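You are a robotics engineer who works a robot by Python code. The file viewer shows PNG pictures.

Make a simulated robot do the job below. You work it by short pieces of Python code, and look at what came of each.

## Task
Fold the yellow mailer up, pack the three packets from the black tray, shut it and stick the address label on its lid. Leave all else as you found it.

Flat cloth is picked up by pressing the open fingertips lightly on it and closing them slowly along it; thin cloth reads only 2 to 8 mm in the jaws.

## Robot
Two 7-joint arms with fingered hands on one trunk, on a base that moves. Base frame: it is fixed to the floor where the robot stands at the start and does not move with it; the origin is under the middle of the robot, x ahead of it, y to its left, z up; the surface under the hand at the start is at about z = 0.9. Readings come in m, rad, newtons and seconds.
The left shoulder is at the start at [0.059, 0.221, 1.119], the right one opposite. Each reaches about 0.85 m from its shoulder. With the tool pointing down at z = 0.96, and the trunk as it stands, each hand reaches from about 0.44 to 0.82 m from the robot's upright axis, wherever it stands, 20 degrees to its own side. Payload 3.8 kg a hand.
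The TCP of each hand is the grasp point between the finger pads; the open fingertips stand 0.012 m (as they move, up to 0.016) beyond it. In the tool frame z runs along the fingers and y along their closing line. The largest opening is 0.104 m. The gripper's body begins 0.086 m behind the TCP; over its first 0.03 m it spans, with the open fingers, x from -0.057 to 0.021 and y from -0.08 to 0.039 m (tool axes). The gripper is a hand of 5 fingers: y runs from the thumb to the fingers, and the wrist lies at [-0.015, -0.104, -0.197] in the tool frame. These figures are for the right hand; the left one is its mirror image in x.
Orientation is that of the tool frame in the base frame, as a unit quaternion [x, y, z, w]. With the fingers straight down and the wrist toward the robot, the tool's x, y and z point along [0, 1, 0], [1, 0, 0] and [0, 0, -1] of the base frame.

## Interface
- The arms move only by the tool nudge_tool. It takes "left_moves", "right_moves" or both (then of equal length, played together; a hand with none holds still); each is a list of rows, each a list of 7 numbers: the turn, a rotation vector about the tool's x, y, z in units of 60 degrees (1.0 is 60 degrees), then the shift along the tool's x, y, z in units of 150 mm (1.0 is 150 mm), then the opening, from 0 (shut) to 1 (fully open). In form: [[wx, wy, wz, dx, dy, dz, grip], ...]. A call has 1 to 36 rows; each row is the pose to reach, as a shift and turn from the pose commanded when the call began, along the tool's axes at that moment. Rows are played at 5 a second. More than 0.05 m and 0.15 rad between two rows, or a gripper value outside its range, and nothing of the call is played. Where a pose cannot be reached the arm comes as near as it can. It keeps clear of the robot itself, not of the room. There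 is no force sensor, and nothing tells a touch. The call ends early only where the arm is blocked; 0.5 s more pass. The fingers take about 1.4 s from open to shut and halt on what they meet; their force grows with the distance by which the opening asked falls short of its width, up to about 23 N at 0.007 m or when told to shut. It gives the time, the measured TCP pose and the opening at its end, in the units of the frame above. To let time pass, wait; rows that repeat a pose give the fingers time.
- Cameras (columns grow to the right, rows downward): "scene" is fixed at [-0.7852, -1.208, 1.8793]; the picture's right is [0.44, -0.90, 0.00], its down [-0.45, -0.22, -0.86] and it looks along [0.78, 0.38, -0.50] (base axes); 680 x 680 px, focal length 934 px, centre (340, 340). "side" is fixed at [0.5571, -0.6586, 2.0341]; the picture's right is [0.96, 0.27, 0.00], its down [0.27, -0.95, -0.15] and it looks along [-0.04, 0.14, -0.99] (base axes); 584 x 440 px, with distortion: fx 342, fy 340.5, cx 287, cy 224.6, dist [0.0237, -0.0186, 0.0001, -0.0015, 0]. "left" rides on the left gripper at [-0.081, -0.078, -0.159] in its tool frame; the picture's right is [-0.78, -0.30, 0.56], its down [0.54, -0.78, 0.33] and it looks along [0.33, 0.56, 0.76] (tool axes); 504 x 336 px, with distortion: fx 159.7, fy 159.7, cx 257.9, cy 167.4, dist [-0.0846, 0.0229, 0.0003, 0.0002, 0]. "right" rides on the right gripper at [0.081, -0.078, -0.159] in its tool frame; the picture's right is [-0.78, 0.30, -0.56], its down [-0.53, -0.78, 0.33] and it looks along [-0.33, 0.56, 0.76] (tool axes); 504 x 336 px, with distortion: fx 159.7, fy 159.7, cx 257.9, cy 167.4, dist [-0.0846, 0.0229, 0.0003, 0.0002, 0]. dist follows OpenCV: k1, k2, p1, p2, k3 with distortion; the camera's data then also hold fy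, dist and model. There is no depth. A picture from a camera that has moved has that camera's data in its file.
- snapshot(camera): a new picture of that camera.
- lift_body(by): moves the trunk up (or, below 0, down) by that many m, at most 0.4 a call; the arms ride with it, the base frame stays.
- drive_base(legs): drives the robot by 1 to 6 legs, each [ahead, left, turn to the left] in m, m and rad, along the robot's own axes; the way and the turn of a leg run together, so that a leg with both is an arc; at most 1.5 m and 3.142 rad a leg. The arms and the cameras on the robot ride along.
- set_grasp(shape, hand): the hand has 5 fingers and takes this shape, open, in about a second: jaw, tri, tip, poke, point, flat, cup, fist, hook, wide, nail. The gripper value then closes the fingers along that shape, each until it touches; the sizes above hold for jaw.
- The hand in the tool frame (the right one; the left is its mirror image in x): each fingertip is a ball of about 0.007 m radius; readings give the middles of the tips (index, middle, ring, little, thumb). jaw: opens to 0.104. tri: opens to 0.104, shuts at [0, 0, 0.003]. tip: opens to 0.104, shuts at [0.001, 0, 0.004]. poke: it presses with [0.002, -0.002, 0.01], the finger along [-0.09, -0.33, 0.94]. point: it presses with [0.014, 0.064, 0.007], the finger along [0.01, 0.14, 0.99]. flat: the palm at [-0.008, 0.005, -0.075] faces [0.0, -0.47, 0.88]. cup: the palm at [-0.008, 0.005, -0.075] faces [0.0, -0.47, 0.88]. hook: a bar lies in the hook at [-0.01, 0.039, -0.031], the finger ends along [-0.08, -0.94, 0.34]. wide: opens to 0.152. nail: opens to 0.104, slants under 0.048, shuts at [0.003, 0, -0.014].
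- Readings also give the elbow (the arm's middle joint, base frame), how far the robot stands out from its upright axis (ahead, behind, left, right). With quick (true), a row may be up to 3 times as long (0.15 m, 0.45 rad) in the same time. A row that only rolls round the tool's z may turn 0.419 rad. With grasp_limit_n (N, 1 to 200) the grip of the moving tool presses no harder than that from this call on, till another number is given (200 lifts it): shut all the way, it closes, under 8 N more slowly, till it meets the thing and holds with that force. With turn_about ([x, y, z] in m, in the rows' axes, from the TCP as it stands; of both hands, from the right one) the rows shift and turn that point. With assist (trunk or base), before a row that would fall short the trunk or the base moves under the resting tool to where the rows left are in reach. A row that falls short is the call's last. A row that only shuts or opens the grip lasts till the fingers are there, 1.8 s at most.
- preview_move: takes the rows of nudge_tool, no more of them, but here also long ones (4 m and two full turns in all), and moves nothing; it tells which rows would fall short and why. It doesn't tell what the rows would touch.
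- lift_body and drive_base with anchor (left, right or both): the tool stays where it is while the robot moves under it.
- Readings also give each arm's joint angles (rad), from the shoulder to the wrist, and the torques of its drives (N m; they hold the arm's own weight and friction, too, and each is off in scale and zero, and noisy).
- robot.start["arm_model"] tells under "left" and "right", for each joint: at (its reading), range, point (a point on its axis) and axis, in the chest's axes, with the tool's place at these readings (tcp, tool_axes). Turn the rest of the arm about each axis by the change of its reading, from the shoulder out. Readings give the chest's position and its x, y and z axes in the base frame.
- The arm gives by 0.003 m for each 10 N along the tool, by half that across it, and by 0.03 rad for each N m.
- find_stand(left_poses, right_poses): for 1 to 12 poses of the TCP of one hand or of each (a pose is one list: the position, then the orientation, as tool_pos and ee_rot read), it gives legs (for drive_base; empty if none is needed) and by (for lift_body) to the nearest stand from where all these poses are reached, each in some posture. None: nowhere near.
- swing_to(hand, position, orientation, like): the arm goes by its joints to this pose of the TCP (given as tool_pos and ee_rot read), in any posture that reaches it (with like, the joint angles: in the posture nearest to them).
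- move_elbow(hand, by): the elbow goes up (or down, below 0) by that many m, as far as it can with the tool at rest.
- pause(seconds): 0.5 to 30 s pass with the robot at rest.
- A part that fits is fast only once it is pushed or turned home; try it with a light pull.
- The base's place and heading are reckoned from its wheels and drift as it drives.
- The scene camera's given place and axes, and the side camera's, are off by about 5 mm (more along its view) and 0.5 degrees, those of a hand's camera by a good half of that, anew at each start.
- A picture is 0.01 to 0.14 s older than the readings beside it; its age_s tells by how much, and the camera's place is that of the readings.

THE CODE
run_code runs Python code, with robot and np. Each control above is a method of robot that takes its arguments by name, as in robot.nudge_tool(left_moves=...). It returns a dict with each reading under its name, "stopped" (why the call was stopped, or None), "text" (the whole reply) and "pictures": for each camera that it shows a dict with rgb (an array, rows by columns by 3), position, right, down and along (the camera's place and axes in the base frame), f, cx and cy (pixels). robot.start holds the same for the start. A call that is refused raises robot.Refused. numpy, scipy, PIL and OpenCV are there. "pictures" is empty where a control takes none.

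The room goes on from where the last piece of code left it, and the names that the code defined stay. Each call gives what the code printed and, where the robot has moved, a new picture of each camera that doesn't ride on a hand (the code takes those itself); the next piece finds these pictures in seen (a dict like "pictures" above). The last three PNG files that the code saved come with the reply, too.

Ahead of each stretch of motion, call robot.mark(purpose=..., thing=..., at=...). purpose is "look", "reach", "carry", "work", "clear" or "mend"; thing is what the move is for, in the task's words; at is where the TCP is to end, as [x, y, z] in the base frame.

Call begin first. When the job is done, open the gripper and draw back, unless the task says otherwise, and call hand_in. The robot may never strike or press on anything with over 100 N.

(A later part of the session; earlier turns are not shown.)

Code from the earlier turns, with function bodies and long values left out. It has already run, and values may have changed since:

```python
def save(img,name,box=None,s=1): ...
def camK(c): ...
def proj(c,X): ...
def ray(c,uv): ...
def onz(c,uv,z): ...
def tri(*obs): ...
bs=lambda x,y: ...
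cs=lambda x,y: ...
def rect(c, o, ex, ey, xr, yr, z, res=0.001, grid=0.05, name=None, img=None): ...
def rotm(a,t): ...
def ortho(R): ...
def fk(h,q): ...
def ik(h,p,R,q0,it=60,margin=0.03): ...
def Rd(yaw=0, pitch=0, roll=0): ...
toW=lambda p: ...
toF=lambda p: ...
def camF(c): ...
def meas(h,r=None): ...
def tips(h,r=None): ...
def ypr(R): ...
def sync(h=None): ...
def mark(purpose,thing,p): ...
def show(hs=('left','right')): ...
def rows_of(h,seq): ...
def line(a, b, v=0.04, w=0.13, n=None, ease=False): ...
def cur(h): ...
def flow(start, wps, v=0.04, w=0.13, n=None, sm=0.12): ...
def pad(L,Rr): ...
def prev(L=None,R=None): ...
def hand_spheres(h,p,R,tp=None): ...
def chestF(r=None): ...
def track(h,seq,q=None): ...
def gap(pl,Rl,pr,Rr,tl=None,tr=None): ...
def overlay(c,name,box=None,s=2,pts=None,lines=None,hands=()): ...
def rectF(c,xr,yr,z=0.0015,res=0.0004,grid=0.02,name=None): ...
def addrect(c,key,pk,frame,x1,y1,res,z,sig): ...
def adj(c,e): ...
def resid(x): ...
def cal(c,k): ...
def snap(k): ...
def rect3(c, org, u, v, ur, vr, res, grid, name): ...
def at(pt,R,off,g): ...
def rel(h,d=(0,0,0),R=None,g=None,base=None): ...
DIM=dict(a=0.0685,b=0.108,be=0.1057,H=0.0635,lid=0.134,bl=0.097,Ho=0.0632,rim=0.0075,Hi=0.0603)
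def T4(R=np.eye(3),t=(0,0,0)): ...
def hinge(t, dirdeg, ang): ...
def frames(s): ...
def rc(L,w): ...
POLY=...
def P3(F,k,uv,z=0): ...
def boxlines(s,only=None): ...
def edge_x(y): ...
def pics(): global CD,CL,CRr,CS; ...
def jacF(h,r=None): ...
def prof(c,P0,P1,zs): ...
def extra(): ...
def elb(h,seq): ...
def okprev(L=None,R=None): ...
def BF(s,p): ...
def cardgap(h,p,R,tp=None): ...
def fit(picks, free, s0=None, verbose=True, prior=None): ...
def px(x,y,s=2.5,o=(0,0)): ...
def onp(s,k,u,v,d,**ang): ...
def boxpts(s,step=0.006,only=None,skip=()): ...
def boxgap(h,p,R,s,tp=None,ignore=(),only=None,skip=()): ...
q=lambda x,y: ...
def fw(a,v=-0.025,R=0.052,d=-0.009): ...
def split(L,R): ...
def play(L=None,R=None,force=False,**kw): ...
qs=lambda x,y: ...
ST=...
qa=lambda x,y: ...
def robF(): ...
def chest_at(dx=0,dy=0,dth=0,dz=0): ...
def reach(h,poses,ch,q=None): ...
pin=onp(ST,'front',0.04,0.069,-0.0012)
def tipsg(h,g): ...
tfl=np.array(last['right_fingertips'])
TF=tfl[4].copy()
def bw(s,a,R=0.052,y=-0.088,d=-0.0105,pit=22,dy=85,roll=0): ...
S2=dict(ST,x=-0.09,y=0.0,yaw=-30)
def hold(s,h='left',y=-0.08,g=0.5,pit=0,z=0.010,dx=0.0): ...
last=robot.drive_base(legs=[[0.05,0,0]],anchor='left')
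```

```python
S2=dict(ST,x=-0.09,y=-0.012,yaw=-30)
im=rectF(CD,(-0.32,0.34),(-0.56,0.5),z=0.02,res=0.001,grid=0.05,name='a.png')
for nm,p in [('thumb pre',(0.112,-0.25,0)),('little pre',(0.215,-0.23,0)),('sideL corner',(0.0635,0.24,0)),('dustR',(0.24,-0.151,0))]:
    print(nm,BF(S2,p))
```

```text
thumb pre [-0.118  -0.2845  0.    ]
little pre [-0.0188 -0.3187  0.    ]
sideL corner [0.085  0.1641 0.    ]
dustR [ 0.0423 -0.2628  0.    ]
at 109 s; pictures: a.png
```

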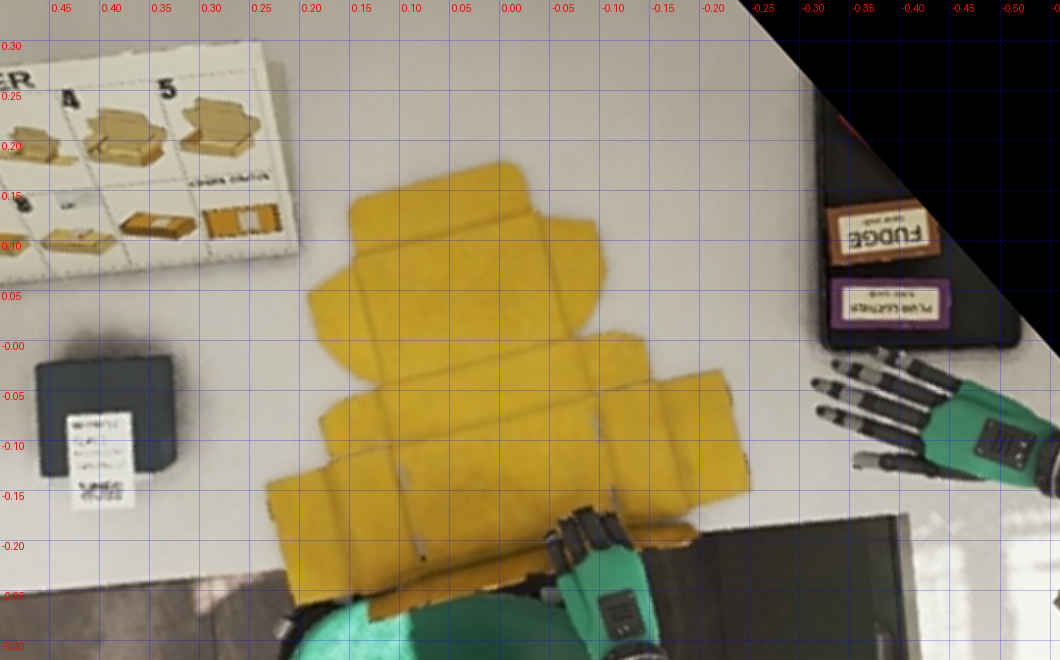

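```python
p0=cur('left')
pinT=onp(S2,'front',0.04,0.069,0)
print(pinT, onp(ST,'front',0.04,0.069,0))
tgt=(pinT+np.array([0,0,0.11]),Rd(-30,4,0),0.0)
mark('work','yellow mailer: lift it by the front wall',tgt[0])
c0=(p0[0],p0[1],0.0)
mid=(p0[0]+np.array([0.0,0.012,0.045]),Rd(3,6,0),0.0)
L=[c0]+flow(c0,[mid,tgt],v=0.03,w=0.10)
print(len(L),elb('left',L))
play(L=L)
show()
pics()
overlay(CS,'a.png',(200,300,680,640),2.2,lines=boxlines(S2))
save(CRr['rgb'],'b.png',None,2)
save(CL['rgb'],'c.png',None,2)
```

```text
[-0.1878 -0.0352  0.0407] [-0.2065 -0.0981  0.0407]
11 ('ikerr 0.0002', 'elbow', array([-0.418,  0.194,  0.147]), 'q4', np.float64(1.66), np.float64(1.97), 'q6', np.float64(-1.82))
left p [-0.1884 -0.0342  0.1515] ypr [-29.8   4.2   0. ] w 0.0 err [-0.6  1.   0.8] [-0.07 -0.2   0.15]
   index [-0.1875 -0.0422  0.147 ] thumb [-0.1953 -0.0326  0.1493] q [ 0.96  0.38 -0.91  1.96  0.62 -1.52  0.61] tau [13.68, -1.19, 6.35, 3.85, -0.48, 0.64, -0.06]
right p [-0.0919 -0.3823  0.0782] ypr [67.5  3.1  0.3] w 0.0 err [-2.1  1.6 -0.2] [ 0.   -0.11 -0.  ]
   index [-0.0677 -0.293   0.1043] thumb [-0.1089 -0.3161  0.1283] q [ 1.08  0.82 -0.69  0.87  1.67 -1.49 -1.31] tau [15.29, 4.81, 5.42, 3.22, 0.84, 0.25, 0.06]
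t 113.5 stopped None
at 114 s; pictures: scene, side, a.png, b.png, c.png
```

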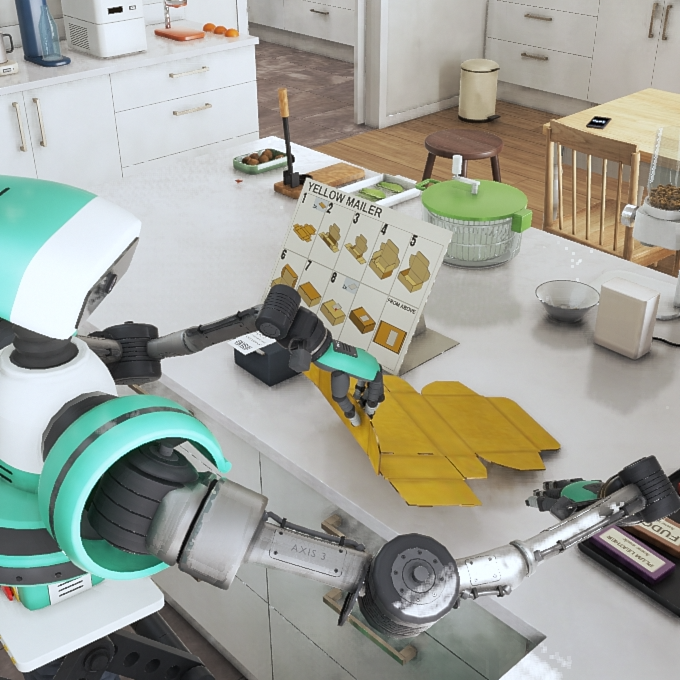

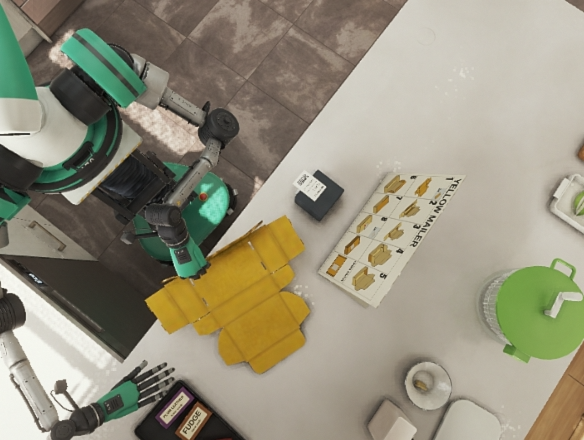

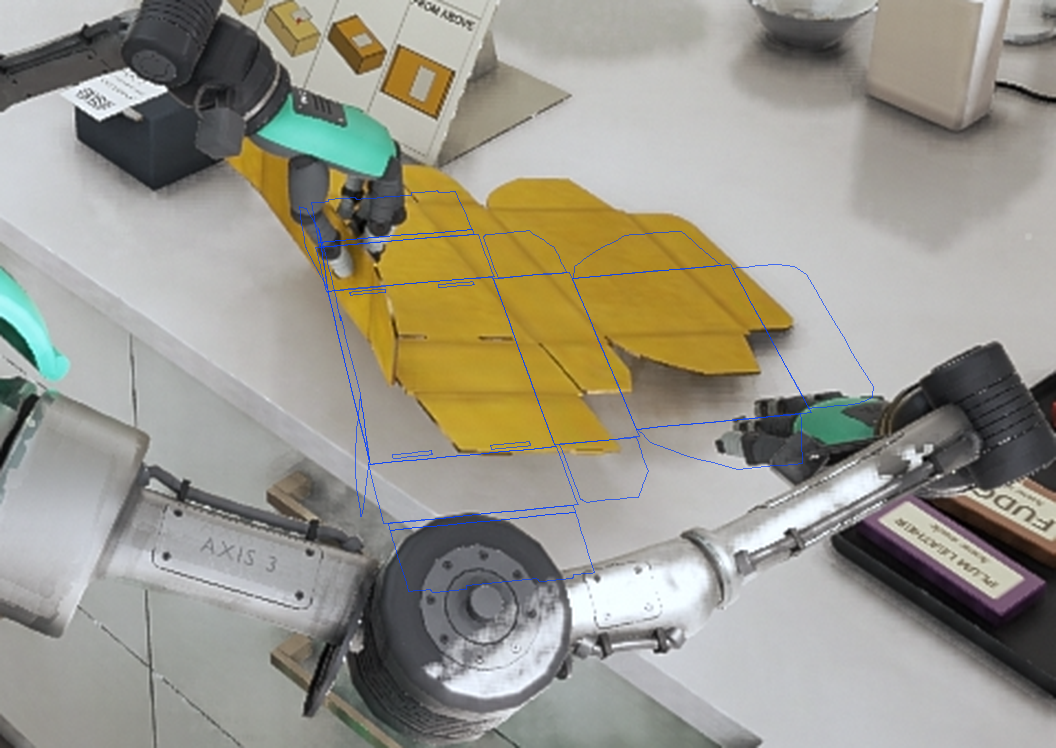

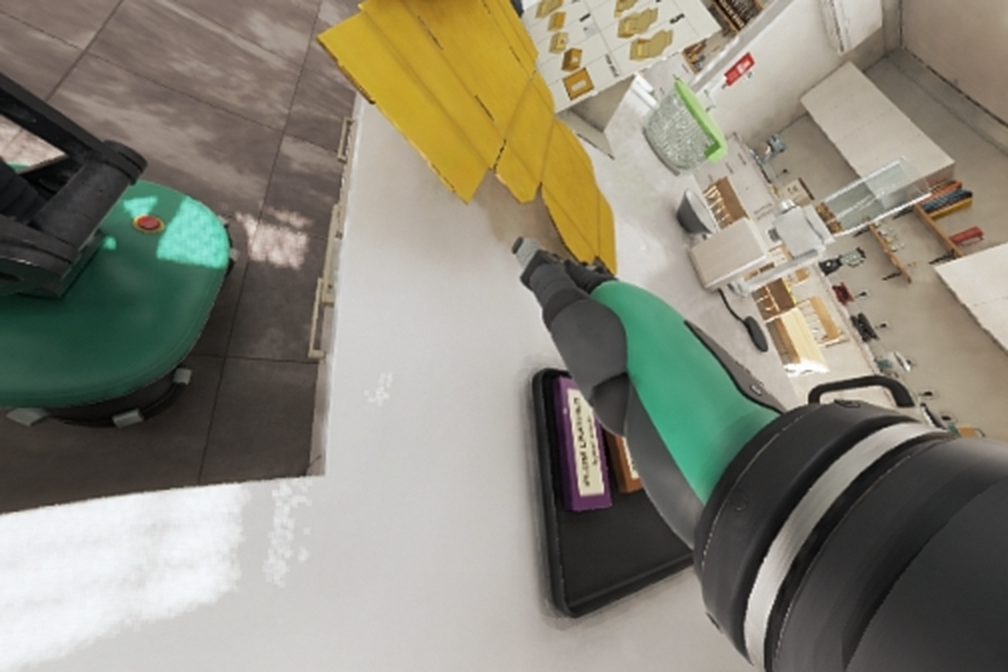

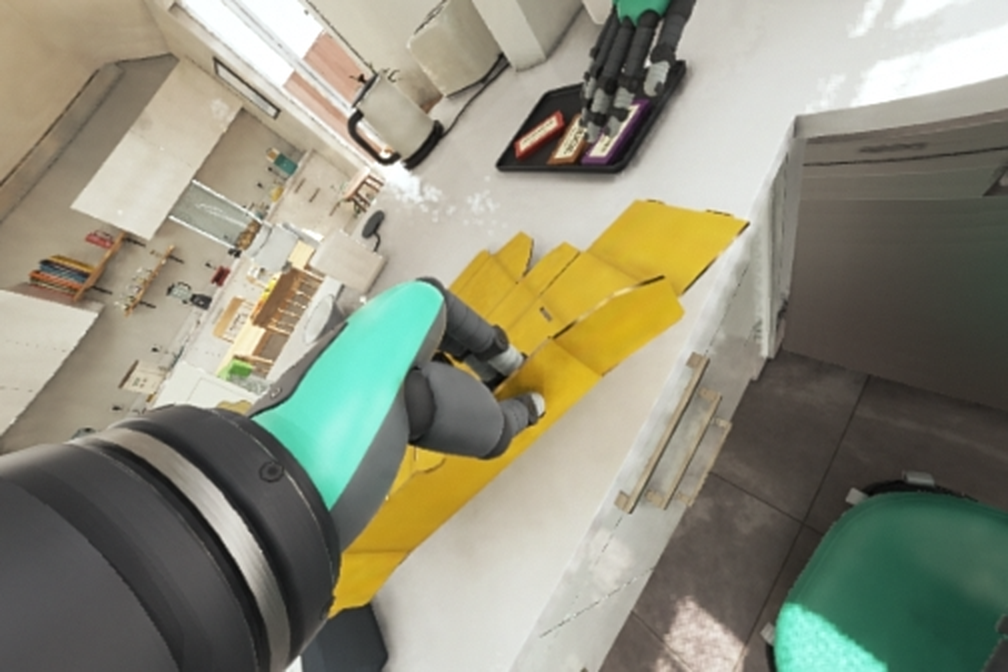

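```python
def frames(s):
    D=DIM;F={}
    F['base']=T4(rotm([0,0,1],np.radians(s['yaw'])),(s['x'],s['y'],s['z']))@T4(t=(D['a'],0,0))@T4(rotm([0,1,0],np.radians(s['tilt']))@rotm([1,0,0],np.radians(s.get('roll',0))))@T4(t=(-D['a'],0,0))
    F['front']=F['base']@hinge((-D['a'],0,0),180,s['front']);F['back']=F['base']@hinge((D['a'],0,0),0,s['back'])
    F['efl']=F['front']@hinge((0,-D['be'],0),-90,s['efl']);F['efr']=F['front']@hinge((0,D['be'],0),90,s['efr'])
    F['ebl']=F['back']@hinge((0,D['be'],0),90,s['ebl']);F['ebr']=F['back']@hinge((0,-D['be'],0),-90,s['ebr'])
    F['lid']=F['back']@hinge((D['H']+0.0005,0,0),0,s['lid']);F['tuck']=F['lid']@hinge((D['lid'],0,0),0,s['tuck'])
    F['dl']=F['lid']@hinge((0,D['bl'],0),90,s['dl']);F['dr']=F['lid']@hinge((0,-D['bl'],0),-90,s['dr'])
    for k,sg in(('l',1),('r',-1)):
        F['s'+k]=F['base']@hinge((0,sg*D['b'],0),90*sg,s['s'+k]);F['r'+k]=F['s'+k]@hinge((D['Ho'],0,0),0,s['r'+k]);F['i'+k]=F['r'+k]@hinge((D['rim'],0,0),0,s['i'+k])
    return F
ST['roll']=0;S2['roll']=0
a=lambda x,y:px(x,y,2.2,(200,300)); b=lambda x,y:px(x,y,2)
pk=[(CS,'ir',(0.0603,-0.0635),a(457,451)),(CS,'ir',(0.0603,0.0635),a(620,450)),(CS,'ebr',(0.0638,0.045),a(632,390)),(CS,'dr',(0.054,0.108),a(760,373)),(CS,'dr',(0,0.126),a(748,335)),(CS,'lid',(0,-0.097),a(605,338)),(CS,'base',(0.0685,-0.108),a(541,341)),
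(CRr,'ir',(0.0603,-0.0635),b(319,38)),(CRr,'ir',(0.0603,0.0635),b(467,203)),(CL,'ir',(0.0603,-0.0635),b(748,222)),(CL,'ir',(0.0603,0.0635),b(637,200)),(CL,'ebr',(0.0638,0.045),b(565,242)),(CL,'dr',(0.054,0.108),b(521,232)),
(CD,'il',(0.0603,0.0635),(284.5,215)),(CD,'il',(0.0603,-0.0635),(303.5,248)),(CD,'ir',(0.0603,-0.0635),(145,300.5)),(CD,'ir',(0.0603,0.0635),(168,334))]
SH=fit(pk,['x','y','z','yaw','tilt','roll','back','lid','sr','sl'],dict(S2,z=0.06,tilt=18))
overlay(CS,'a.png',(200,300,680,640),2.2,lines=boxlines(SH))
overlay(CRr,'b.png',None,2,lines=boxlines(SH))
overlay(CD,'c.png',(100,170,400,400),3.5,lines=boxlines(SH))
for k,uv in [('back',(0,-0.1057)),('ebr',(0.0638,0.0075)),('ebr',(0.0638,0.045)),('lid',(0,-0.097)),('dr',(0.035,0.029)),('dr',(0.054,0.06)),('dr',(0.054,0.108)),('ir',(0.0603,0.0635)),('tuck',(0.057,0))]:
    p=P3(frames(SH),k,uv,0);q=rotm([0,0,1],np.radians(30))@(p-[S2['x'],S2['y'],0]);print(k,uv,q)
```

```text
{'x': -0.1124, 'y': 0.0138, 'z': 0.072, 'yaw': -16.5796, 'tilt': 17.3396, 'roll': -1.9989, 'back': -2.1914, 'lid': 5.3846, 'sr': -2.87, 'sl': -7.4643} res [1.1 1.5 0.6 1.3 2.3 0.1 0.4 2.2 1.9 1.4 0.9 0.5 0.5 0.8 1.1 1.4 0.6]
back (0, -0.1057) [ 0.0599 -0.0755  0.0755]
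ebr (0.0638, 0.0075) [ 0.0822 -0.1357  0.0751]
ebr (0.0638, 0.045) [ 0.1166 -0.1275  0.0626]
lid (0, -0.097) [ 0.1165 -0.0531  0.0538]
dr (0.035, 0.029) [ 0.1523 -0.0805  0.0479]
dr (0.054, 0.06) [ 0.1861 -0.0919  0.0409]
dr (0.054, 0.108) [ 0.2314 -0.081   0.0292]
ir (0.0603, 0.0635) [ 0.0856 -0.2063  0.0751]
tuck (0.057, 0) [0.2731 0.0843 0.0039]
at 114 s; pictures: a.png, b.png, c.png
```

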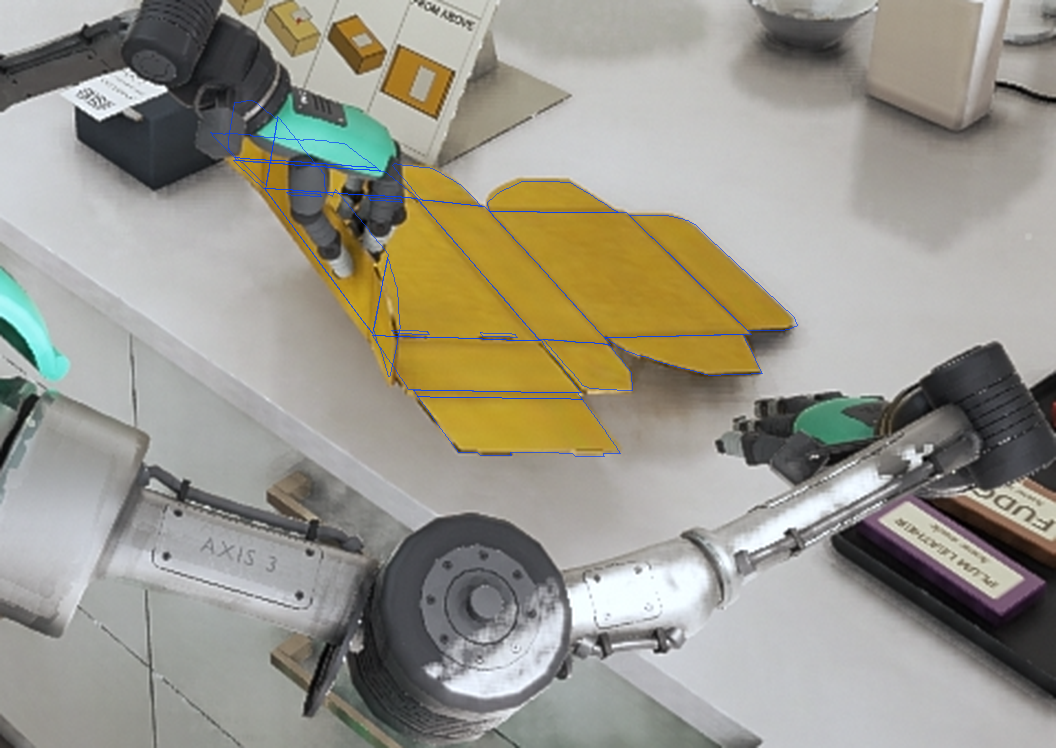

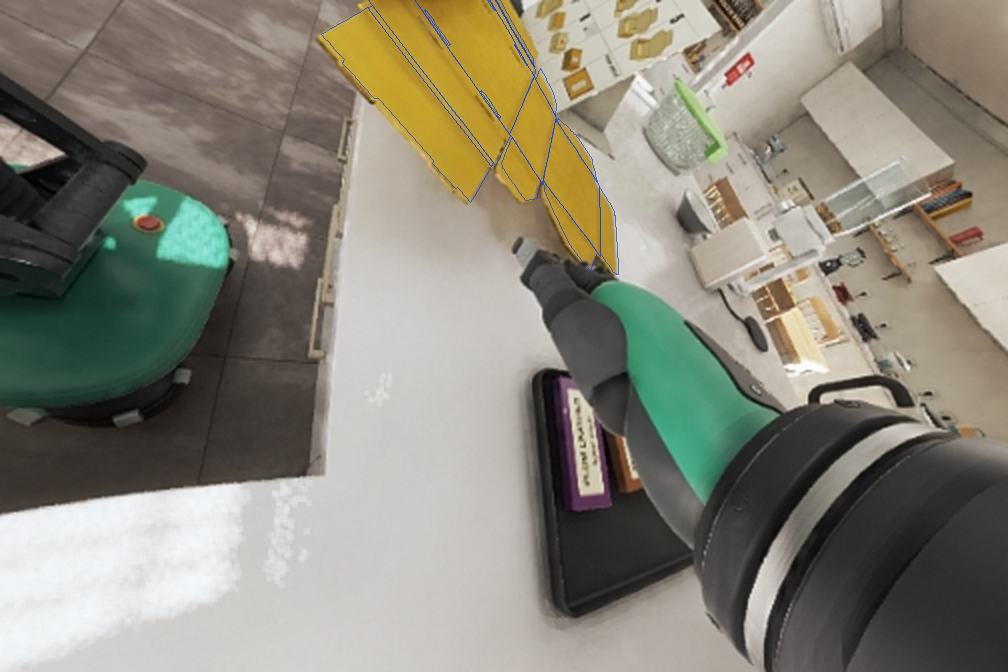

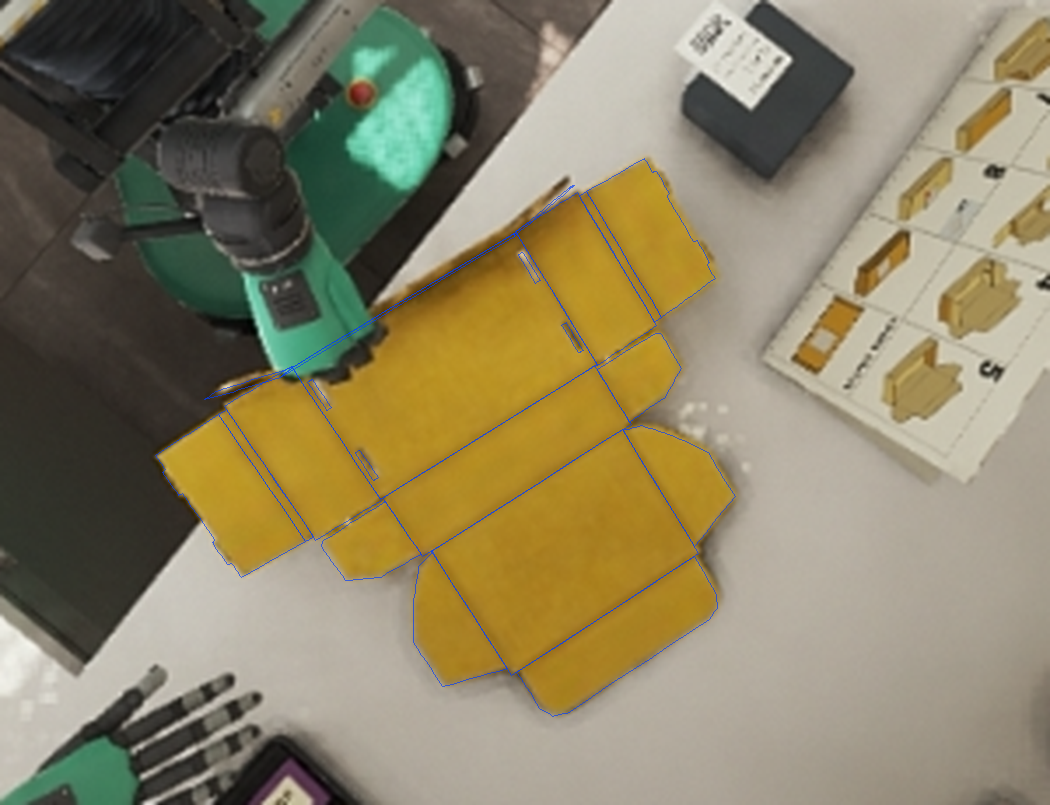

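```python
def rot_about(s,c,dyaw):
    q=c+rotm([0,0,1],np.radians(dyaw))@(np.array([s['x'],s['y'],0])-c)
    return dict(s,x=q[0],y=q[1],yaw=s['yaw']+dyaw)
c=cur('left')[0]*[1,1,0]
SH['front']=80
lt=(cur('left')[0],Rd(-43.5,4,0),0.0)
Rr=Rd(S2['yaw']+86,22,0)
w1=at(BF(S2,(0.115,-0.27,0.06)),Rd(60,14,0),TF,1.0)
w2=at(BF(S2,(0.110,-0.215,0.026)),Rr,TF,1.0)
w3=at(BF(S2,(0.112,-0.085,0.023)),Rr,TF,1.0)
Rs=flow(cur('right'),[w1,w2,w3],v=0.03,w=0.10)
Ls=flow(cur('left'),[lt],w=0.06)
Ls,Rs=pad(Ls,Rs)
print(len(Rs),elb('right',Rs),elb('left',Ls))
for l,r in zip(Ls,Rs):
    s=rot_about(SH,c,ypr(l[1])[0]+30)
    t=r[0]+np.array(tfl)@r[1].T
    print(round(s['yaw'],1),boxgap('right',r[0],r[1],s,tfl),boxgap('right',r[0],r[1],s,tfl,skip=('dr',)),'little',t[3].round(3),'zmin',t[:,2].min().round(3),gap(l[0],l[1],r[0],r[1])[0])
print(okprev(Ls,Rs))
```

```text
12 ('ikerr 0.0002', 'elbow', array([-0.463, -0.388,  0.173]), 'q4', np.float64(0.74), np.float64(1.02), 'q6', np.float64(-1.47)) ('ikerr 0.0002', 'elbow', array([-0.402,  0.305,  0.188]), 'q4', np.float64(1.92), np.float64(1.96), 'q6', np.float64(-1.5))
-18.4 (0.0789, 16, 'ir') (0.0789, 16, 'ir') little [-0.014 -0.343  0.105] zmin 0.092 0.2578
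-21.7 (0.0759, 40, 'ir') (0.0759, 40, 'ir') little [-0.018 -0.341  0.09 ] zmin 0.078 0.2578
-25.0 (0.0647, 40, 'ir') (0.0647, 40, 'ir') little [-0.023 -0.339  0.068] zmin 0.059 0.2591
-28.2 (0.0573, 22, 'dr') (0.0605, 40, 'ir') little [-0.024 -0.332  0.049] zmin 0.042 0.2567
-30.1 (0.0338, 22, 'dr') (0.0556, 16, 'ebr') little [-0.019 -0.317  0.035] zmin 0.03 0.2504
-30.1 (0.0191, 22, 'dr') (0.0481, 15, 'ebr') little [-0.01  -0.299  0.024] zmin 0.02 0.2425
-30.1 (0.0123, 21, 'dr') (0.0381, 40, 'ebr') little [ 0.002 -0.278  0.017] zmin 0.014 0.2325
-30.1 (0.0003, 14, 'dr') (0.0228, 22, 'lid') little [ 0.016 -0.253  0.016] zmin 0.013 0.2216
-30.1 (-0.0093, 24, 'dr') (0.0065, 15, 'lid') little [ 0.031 -0.229  0.015] zmin 0.012 0.2133
-30.1 (-0.0081, 17, 'dr') (-0.0054, 13, 'lid') little [ 0.046 -0.204  0.015] zmin 0.012 0.2074
-30.1 (-0.0139, 7, 'dr') (-0.0064, 13, 'lid') little [ 0.056 -0.187  0.014] zmin 0.011 0.1961
-30.1 (-0.0137, 7, 'dr') (-0.009, 24, 'lid') little [ 0.06  -0.181  0.014] zmin 0.011 0.1907
True
at 114 s; pictures: scene, side
```

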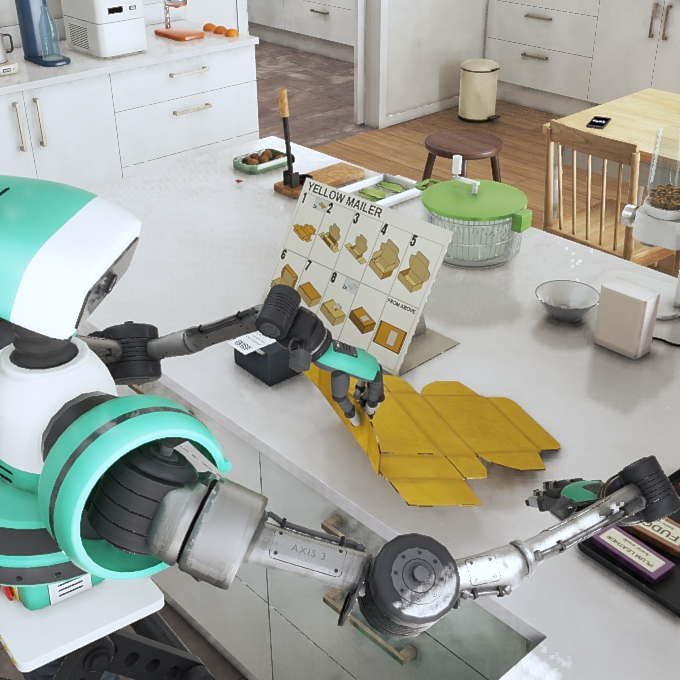

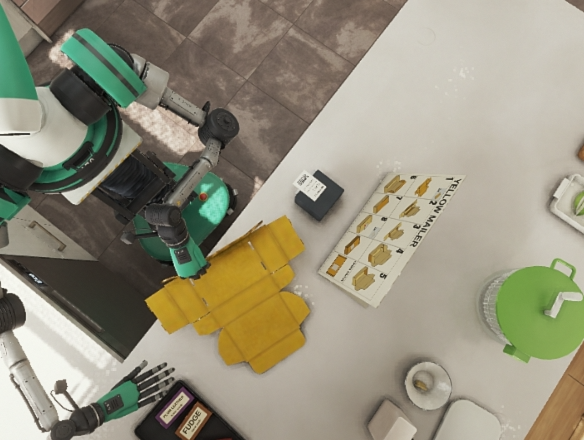

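```python
lt=(cur('left')[0]+[0,0,0.012],Rd(-45,4,0),0.0)
Rr=Rd(S2['yaw']+86,23,0)
w1=at(BF(S2,(0.115,-0.27,0.06)),Rd(60,14,0),TF,1.0)
w2=at(BF(S2,(0.110,-0.215,0.026)),Rr,TF,1.0)
w3=at(BF(S2,(0.111,-0.085,0.022)),Rr,TF,1.0)
Rs=flow(cur('right'),[w1,w2,w3],v=0.028,w=0.10)
Ls=flow(cur('left'),[lt],w=0.06)
mark('reach','yellow mailer back wall',w3[0])
play(Ls,Rs)
show()
pics()
SH2=rot_about(SH,c,-13.5)
overlay(CS,'a.png',(200,300,680,640),2.2,lines=boxlines(SH2))
overlay(CRr,'b.png',None,2,lines=boxlines(SH2))
overlay(CD,'c.png',(100,170,400,400),3.5,lines=boxlines(SH2))
```

```text
left p [-0.189  -0.0345  0.163 ] ypr [-45.2   4.2   0.1] w 0.0 err [-1.3  0.7  0.3] [-0.05 -0.24 -0.16]
   index [-0.1903 -0.0425  0.1585] thumb [-0.1959 -0.0296  0.1602] q [ 0.98  0.41 -0.86  1.92  0.84 -1.43  0.32] tau [13.37, -1.6, 6.38, 3.6, -0.08, 0.8, -0.12]
right p [-0.0172 -0.1908 -0.0403] ypr [56.  22.9 -0. ] w 0.0 err [-1.6  1.  -0.7] [-0.15  0.04 -0.01]
   index [ 0.0162 -0.1198  0.0152] thumb [-0.0321 -0.139   0.025 ] q [ 0.87  0.44 -0.61  0.73  1.77 -0.95 -1.4 ] tau [16.61, 2.91, 4.42, 5.35, 0.88, 0.32, 0.09]
t 116.3 stopped None
at 116 s; pictures: scene, side, a.png, b.png, c.png
```

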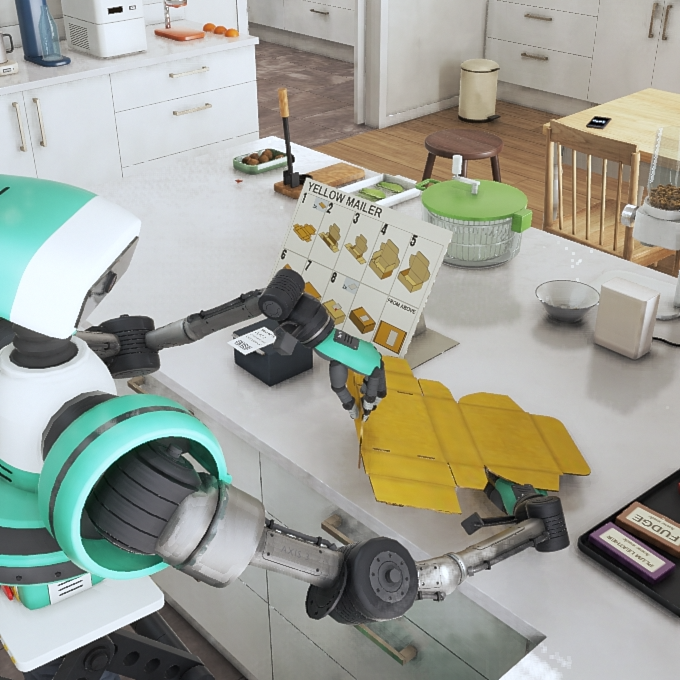

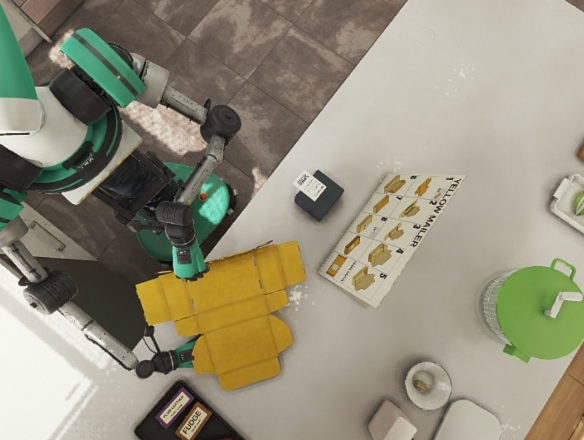

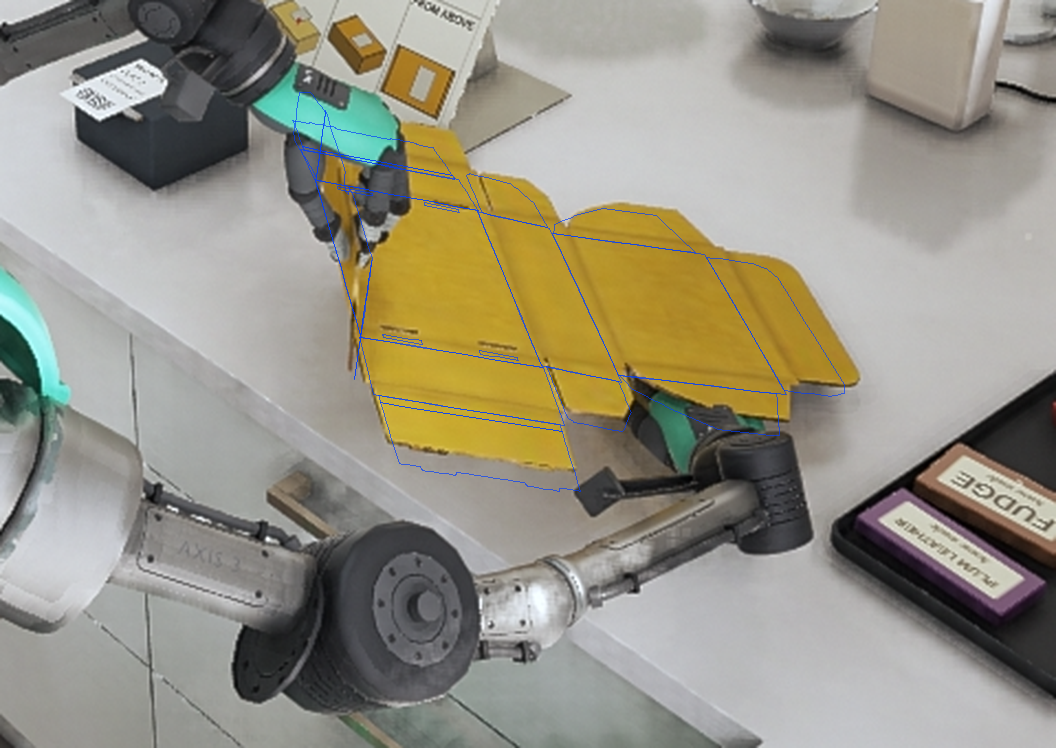

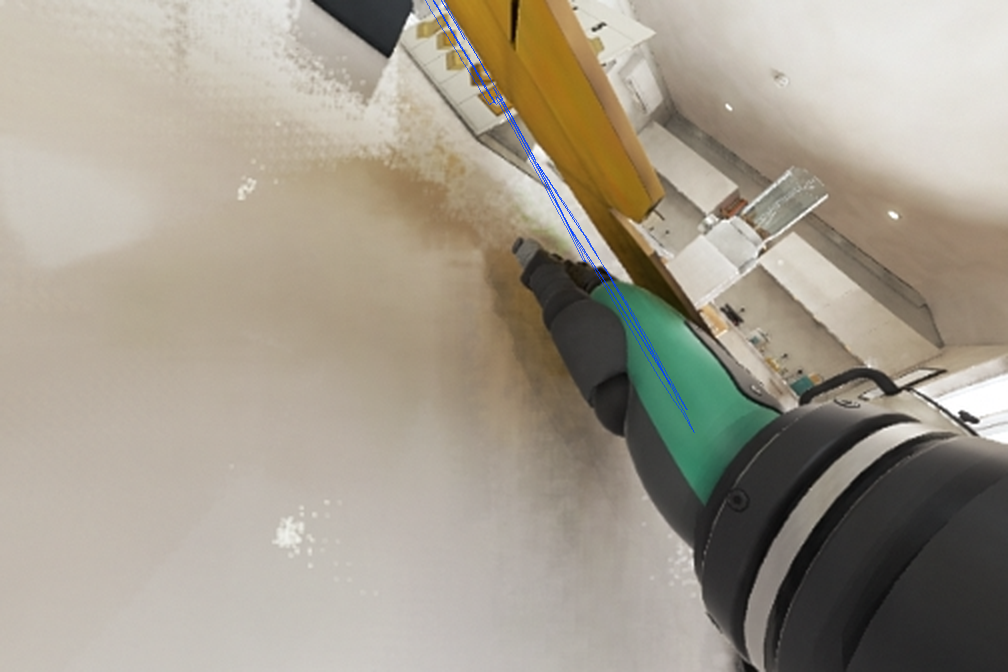

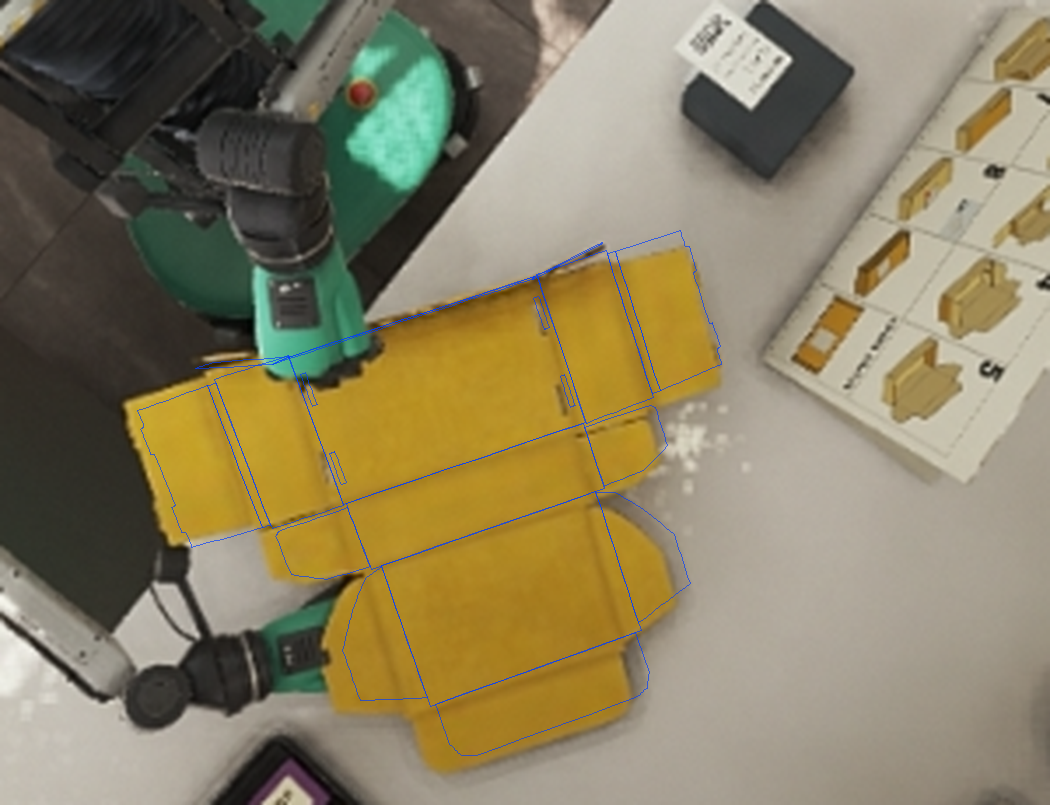

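```python
d=lambda x,y:px(x,y,3.5,(100,170))
pk=[(CS,'ir',(0.0603,-0.0635),a(389,443)),(CS,'ir',(0.0603,0.0635),a(577,471)),(CS,'ebr',(0.0638,0.045),a(625,417)),(CS,'dr',(0.054,0.108),a(790,419)),(CS,'dr',(0,0.126),a(791,388)),(CS,'lid',(0,-0.097),a(627,366)),(CS,'base',(0.0685,-0.108),a(546,359)),(CS,'lid',(0,0.097),a(566,228)),
(CD,'il',(0.0603,0.0635),d(683,247)),(CD,'il',(0.0603,-0.0635),d(720,384)),(CD,'ir',(0.0603,-0.0635),d(124,403)),(CD,'ir',(0.0603,0.0635),d(172,547)),(CD,'dr',(0.054,0.108),d(338,713)),(CD,'dl',(0.054,-0.108),d(672,606)),(CD,'lid',(0,0.097),d(586,503)),(CRr,'ebr',(0.0638,0.045),b(660,198))]
SH2=fit(pk,['x','y','z','yaw','tilt','roll','back','lid','sr','sl','dr'],SH2)
overlay(CS,'a.png',(200,300,680,640),2.2,lines=boxlines(SH2))
overlay(CD,'c.png',(100,170,400,400),3.5,lines=boxlines(SH2))
def toB(s,p):return rotm([0,0,1],-np.radians(s['yaw']))@(np.asarray(p)-[s['x'],s['y'],0])
pl=meas('left')[0];print('pinch',toB(SH2,pl))
q=toB(SH2,pl);cc=BF(SH2,(q[0]+0.0731,0,0));S3=dict(ST,x=cc[0],y=cc[1],yaw=SH2['yaw']);print(S3['x'],S3['y'],S3['yaw'])
p,R=meas('right');print('thumb',toB(S3,tips('right')[4]),'cam',toB(S3,p+R@[0.081,-0.082,-0.167]),'tips',[toB(S3,t).round(3) for t in tips('right')[:4]])
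for yw in(56,60,64,68):
    w=at(BF(S3,(0.117,-0.085,0.022)),Rd(yw,23,0),TF,1.0);print(yw,toB(S3,w[0]+w[1]@[0.081,-0.082,-0.167]),reach('right',[w],chestF()),okprev(R=[w]))
```

```text
{'x': -0.1027, 'y': -0.011, 'z': 0.0822, 'yaw': -33.0229, 'tilt': 14.8799, 'roll': -4.5878, 'back': 0.3553, 'lid': 0.2651, 'sr': -1.3314, 'sl': -3.8511, 'dr': 6.1584} res [0.2 0.2 0.1 0.6 1.2 1.6 0.9 0.9 0.3 0.2 0.3 0.6 1.3 1.2 1.3 0.2]
pinch [-0.0596 -0.0668  0.163 ]
-0.09172013305581676 -0.018116274353233493 -33.022906281249185
thumb [ 0.1158 -0.0689  0.025 ] cam [ 0.0731 -0.2432  0.0817] tips [array([ 0.146, -0.026,  0.015]), array([ 0.168, -0.014,  0.018]), array([ 0.191, -0.025,  0.02 ]), array([ 0.212, -0.051,  0.022])]
56 [ 0.0787 -0.2556  0.0821] ['ok  q4 0.74 q5 1.78 q6 -0.97 q7 -1.41 el [-0.42 -0.34  0.18]'] True
60 [ 0.0907 -0.2578  0.0821] ['ok  q4 0.54 q5 1.80 q6 -1.07 q7 -1.54 el [-0.4  -0.32  0.2 ]'] True
64 [ 0.1028 -0.2592  0.0821] ['BAD0.004 q4 0.13 q5 1.82 q6 -1.18 q7 -1.77 el [-0.37 -0.28  0.24]'] True
right hand would fall short: row 1 (row 1: the arm is stretched; short by 0.004 m and 0.087 rad; the last pose is in reach with the trunk moved by -0.15 m; with assist the robot looks for a place from which the rows are in reach)
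68 [ 0.115  -0.2598  0.0821] ['BAD0.019 q4 0.43 q5 1.82 q6 -1.18 q7 -1.65 el [-0.39 -0.31  0.21]'] False
at 116 s; pictures: scene, side, a.png, c.png
```

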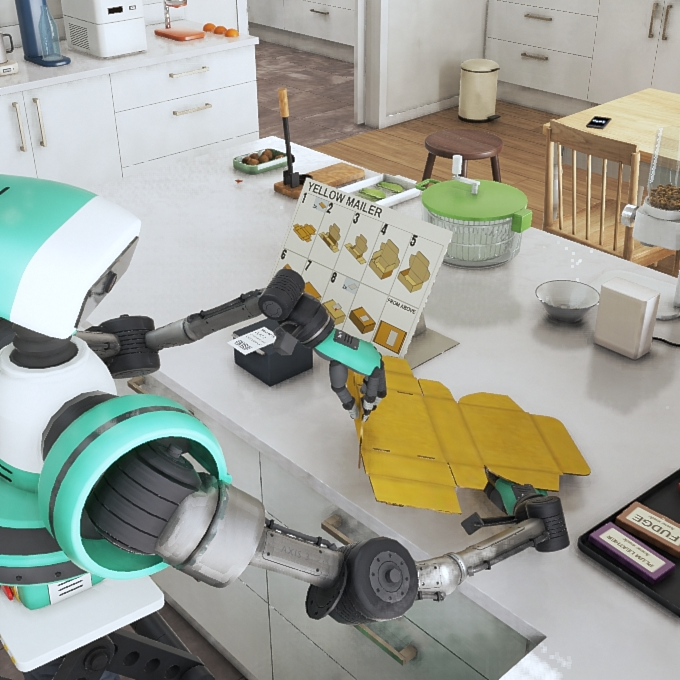

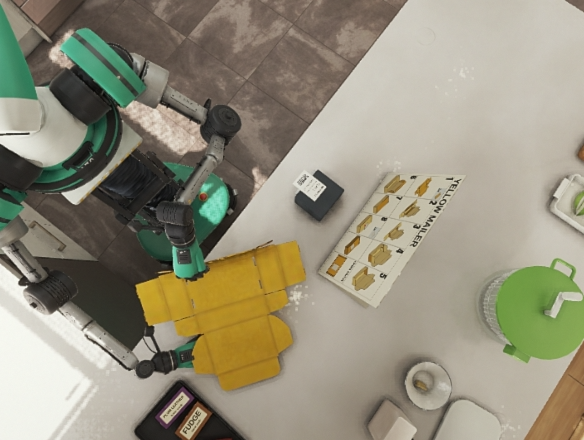

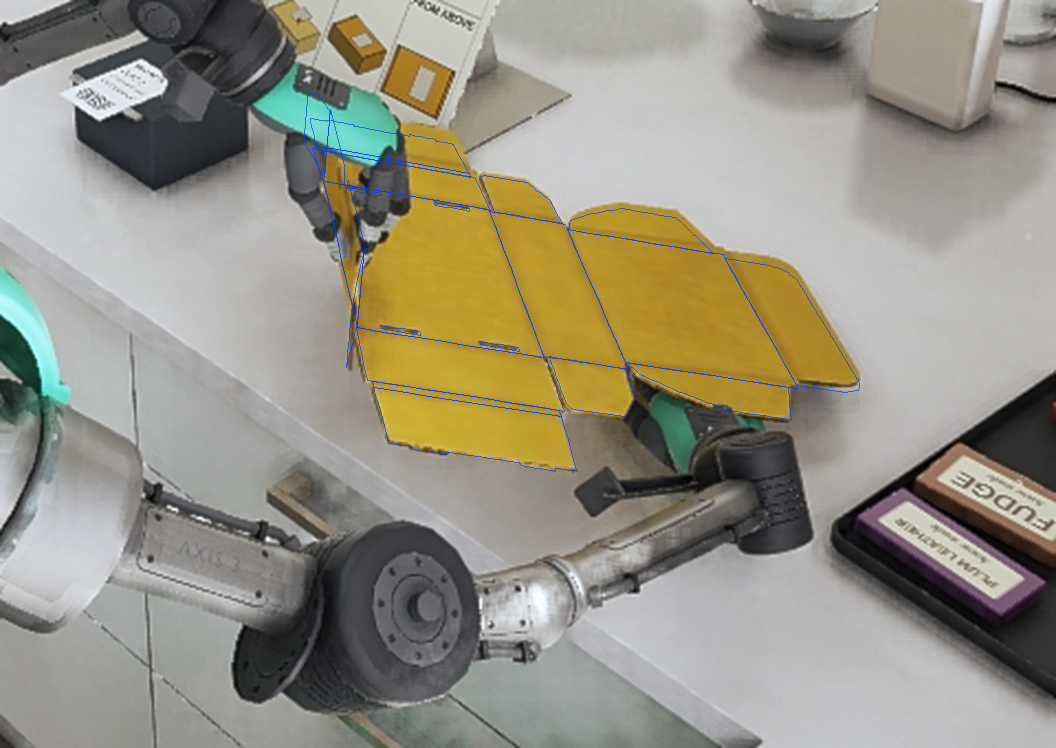

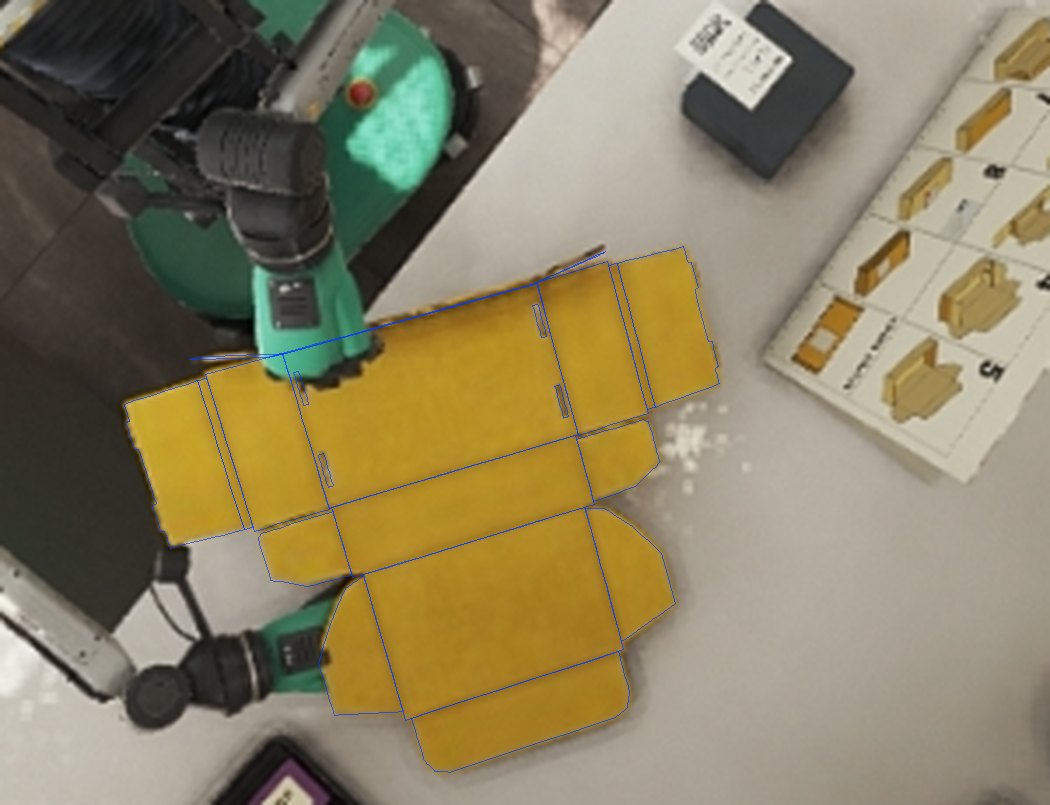

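```python
low=(cur('left')[0]*[1,1,0]+[0,0,0.043],Rd(-44,5,0),0.0)
w=at(BF(S3,(0.116,-0.088,0.022)),Rd(58,23,0),TF,1.0)
Ls=flow(cur('left'),[low],v=0.028)
Rs=line(cur('right'),w,n=2)
mark('carry','yellow mailer: set it down',low[0])
play(Ls,Rs)
H0=hold(S3,y=-0.075,g=0.5,pit=-1,z=0.045,dx=-0.007)
H1=hold(S3,y=-0.075,g=0.5,pit=-1,z=0.014,dx=-0.002)
H2=hold(S3,y=-0.075,g=0.5,pit=-1,z=0.0,dx=0.0)
show(('left',))
pics()
overlay(CS,'a.png',(200,300,680,640),2.2,lines=boxlines(dict(S3,back=15)))
overlay(CL,'b.png',None,2,lines=boxlines(dict(S3,back=15)))
overlay(CD,'c.png',(100,170,400,400),3.5,lines=boxlines(dict(S3,back=15)))
```

```text
left p [-0.1893 -0.0349  0.0433] ypr [-44.    5.3   0.1] w 0.0 err [-1.5  0.3  0.3] [-0.08 -0.28  0.01]
   index [-0.1907 -0.0436  0.0399] thumb [-0.1961 -0.0301  0.0402] q [ 0.76  0.46 -0.95  1.87  0.65 -1.16  0.3 ] tau [11.72, -0.85, 5.74, 3.98, -0.28, 0.62, -0.05]
t 118.0 stopped None
at 118 s; pictures: scene, side, a.png, b.png, c.png
```

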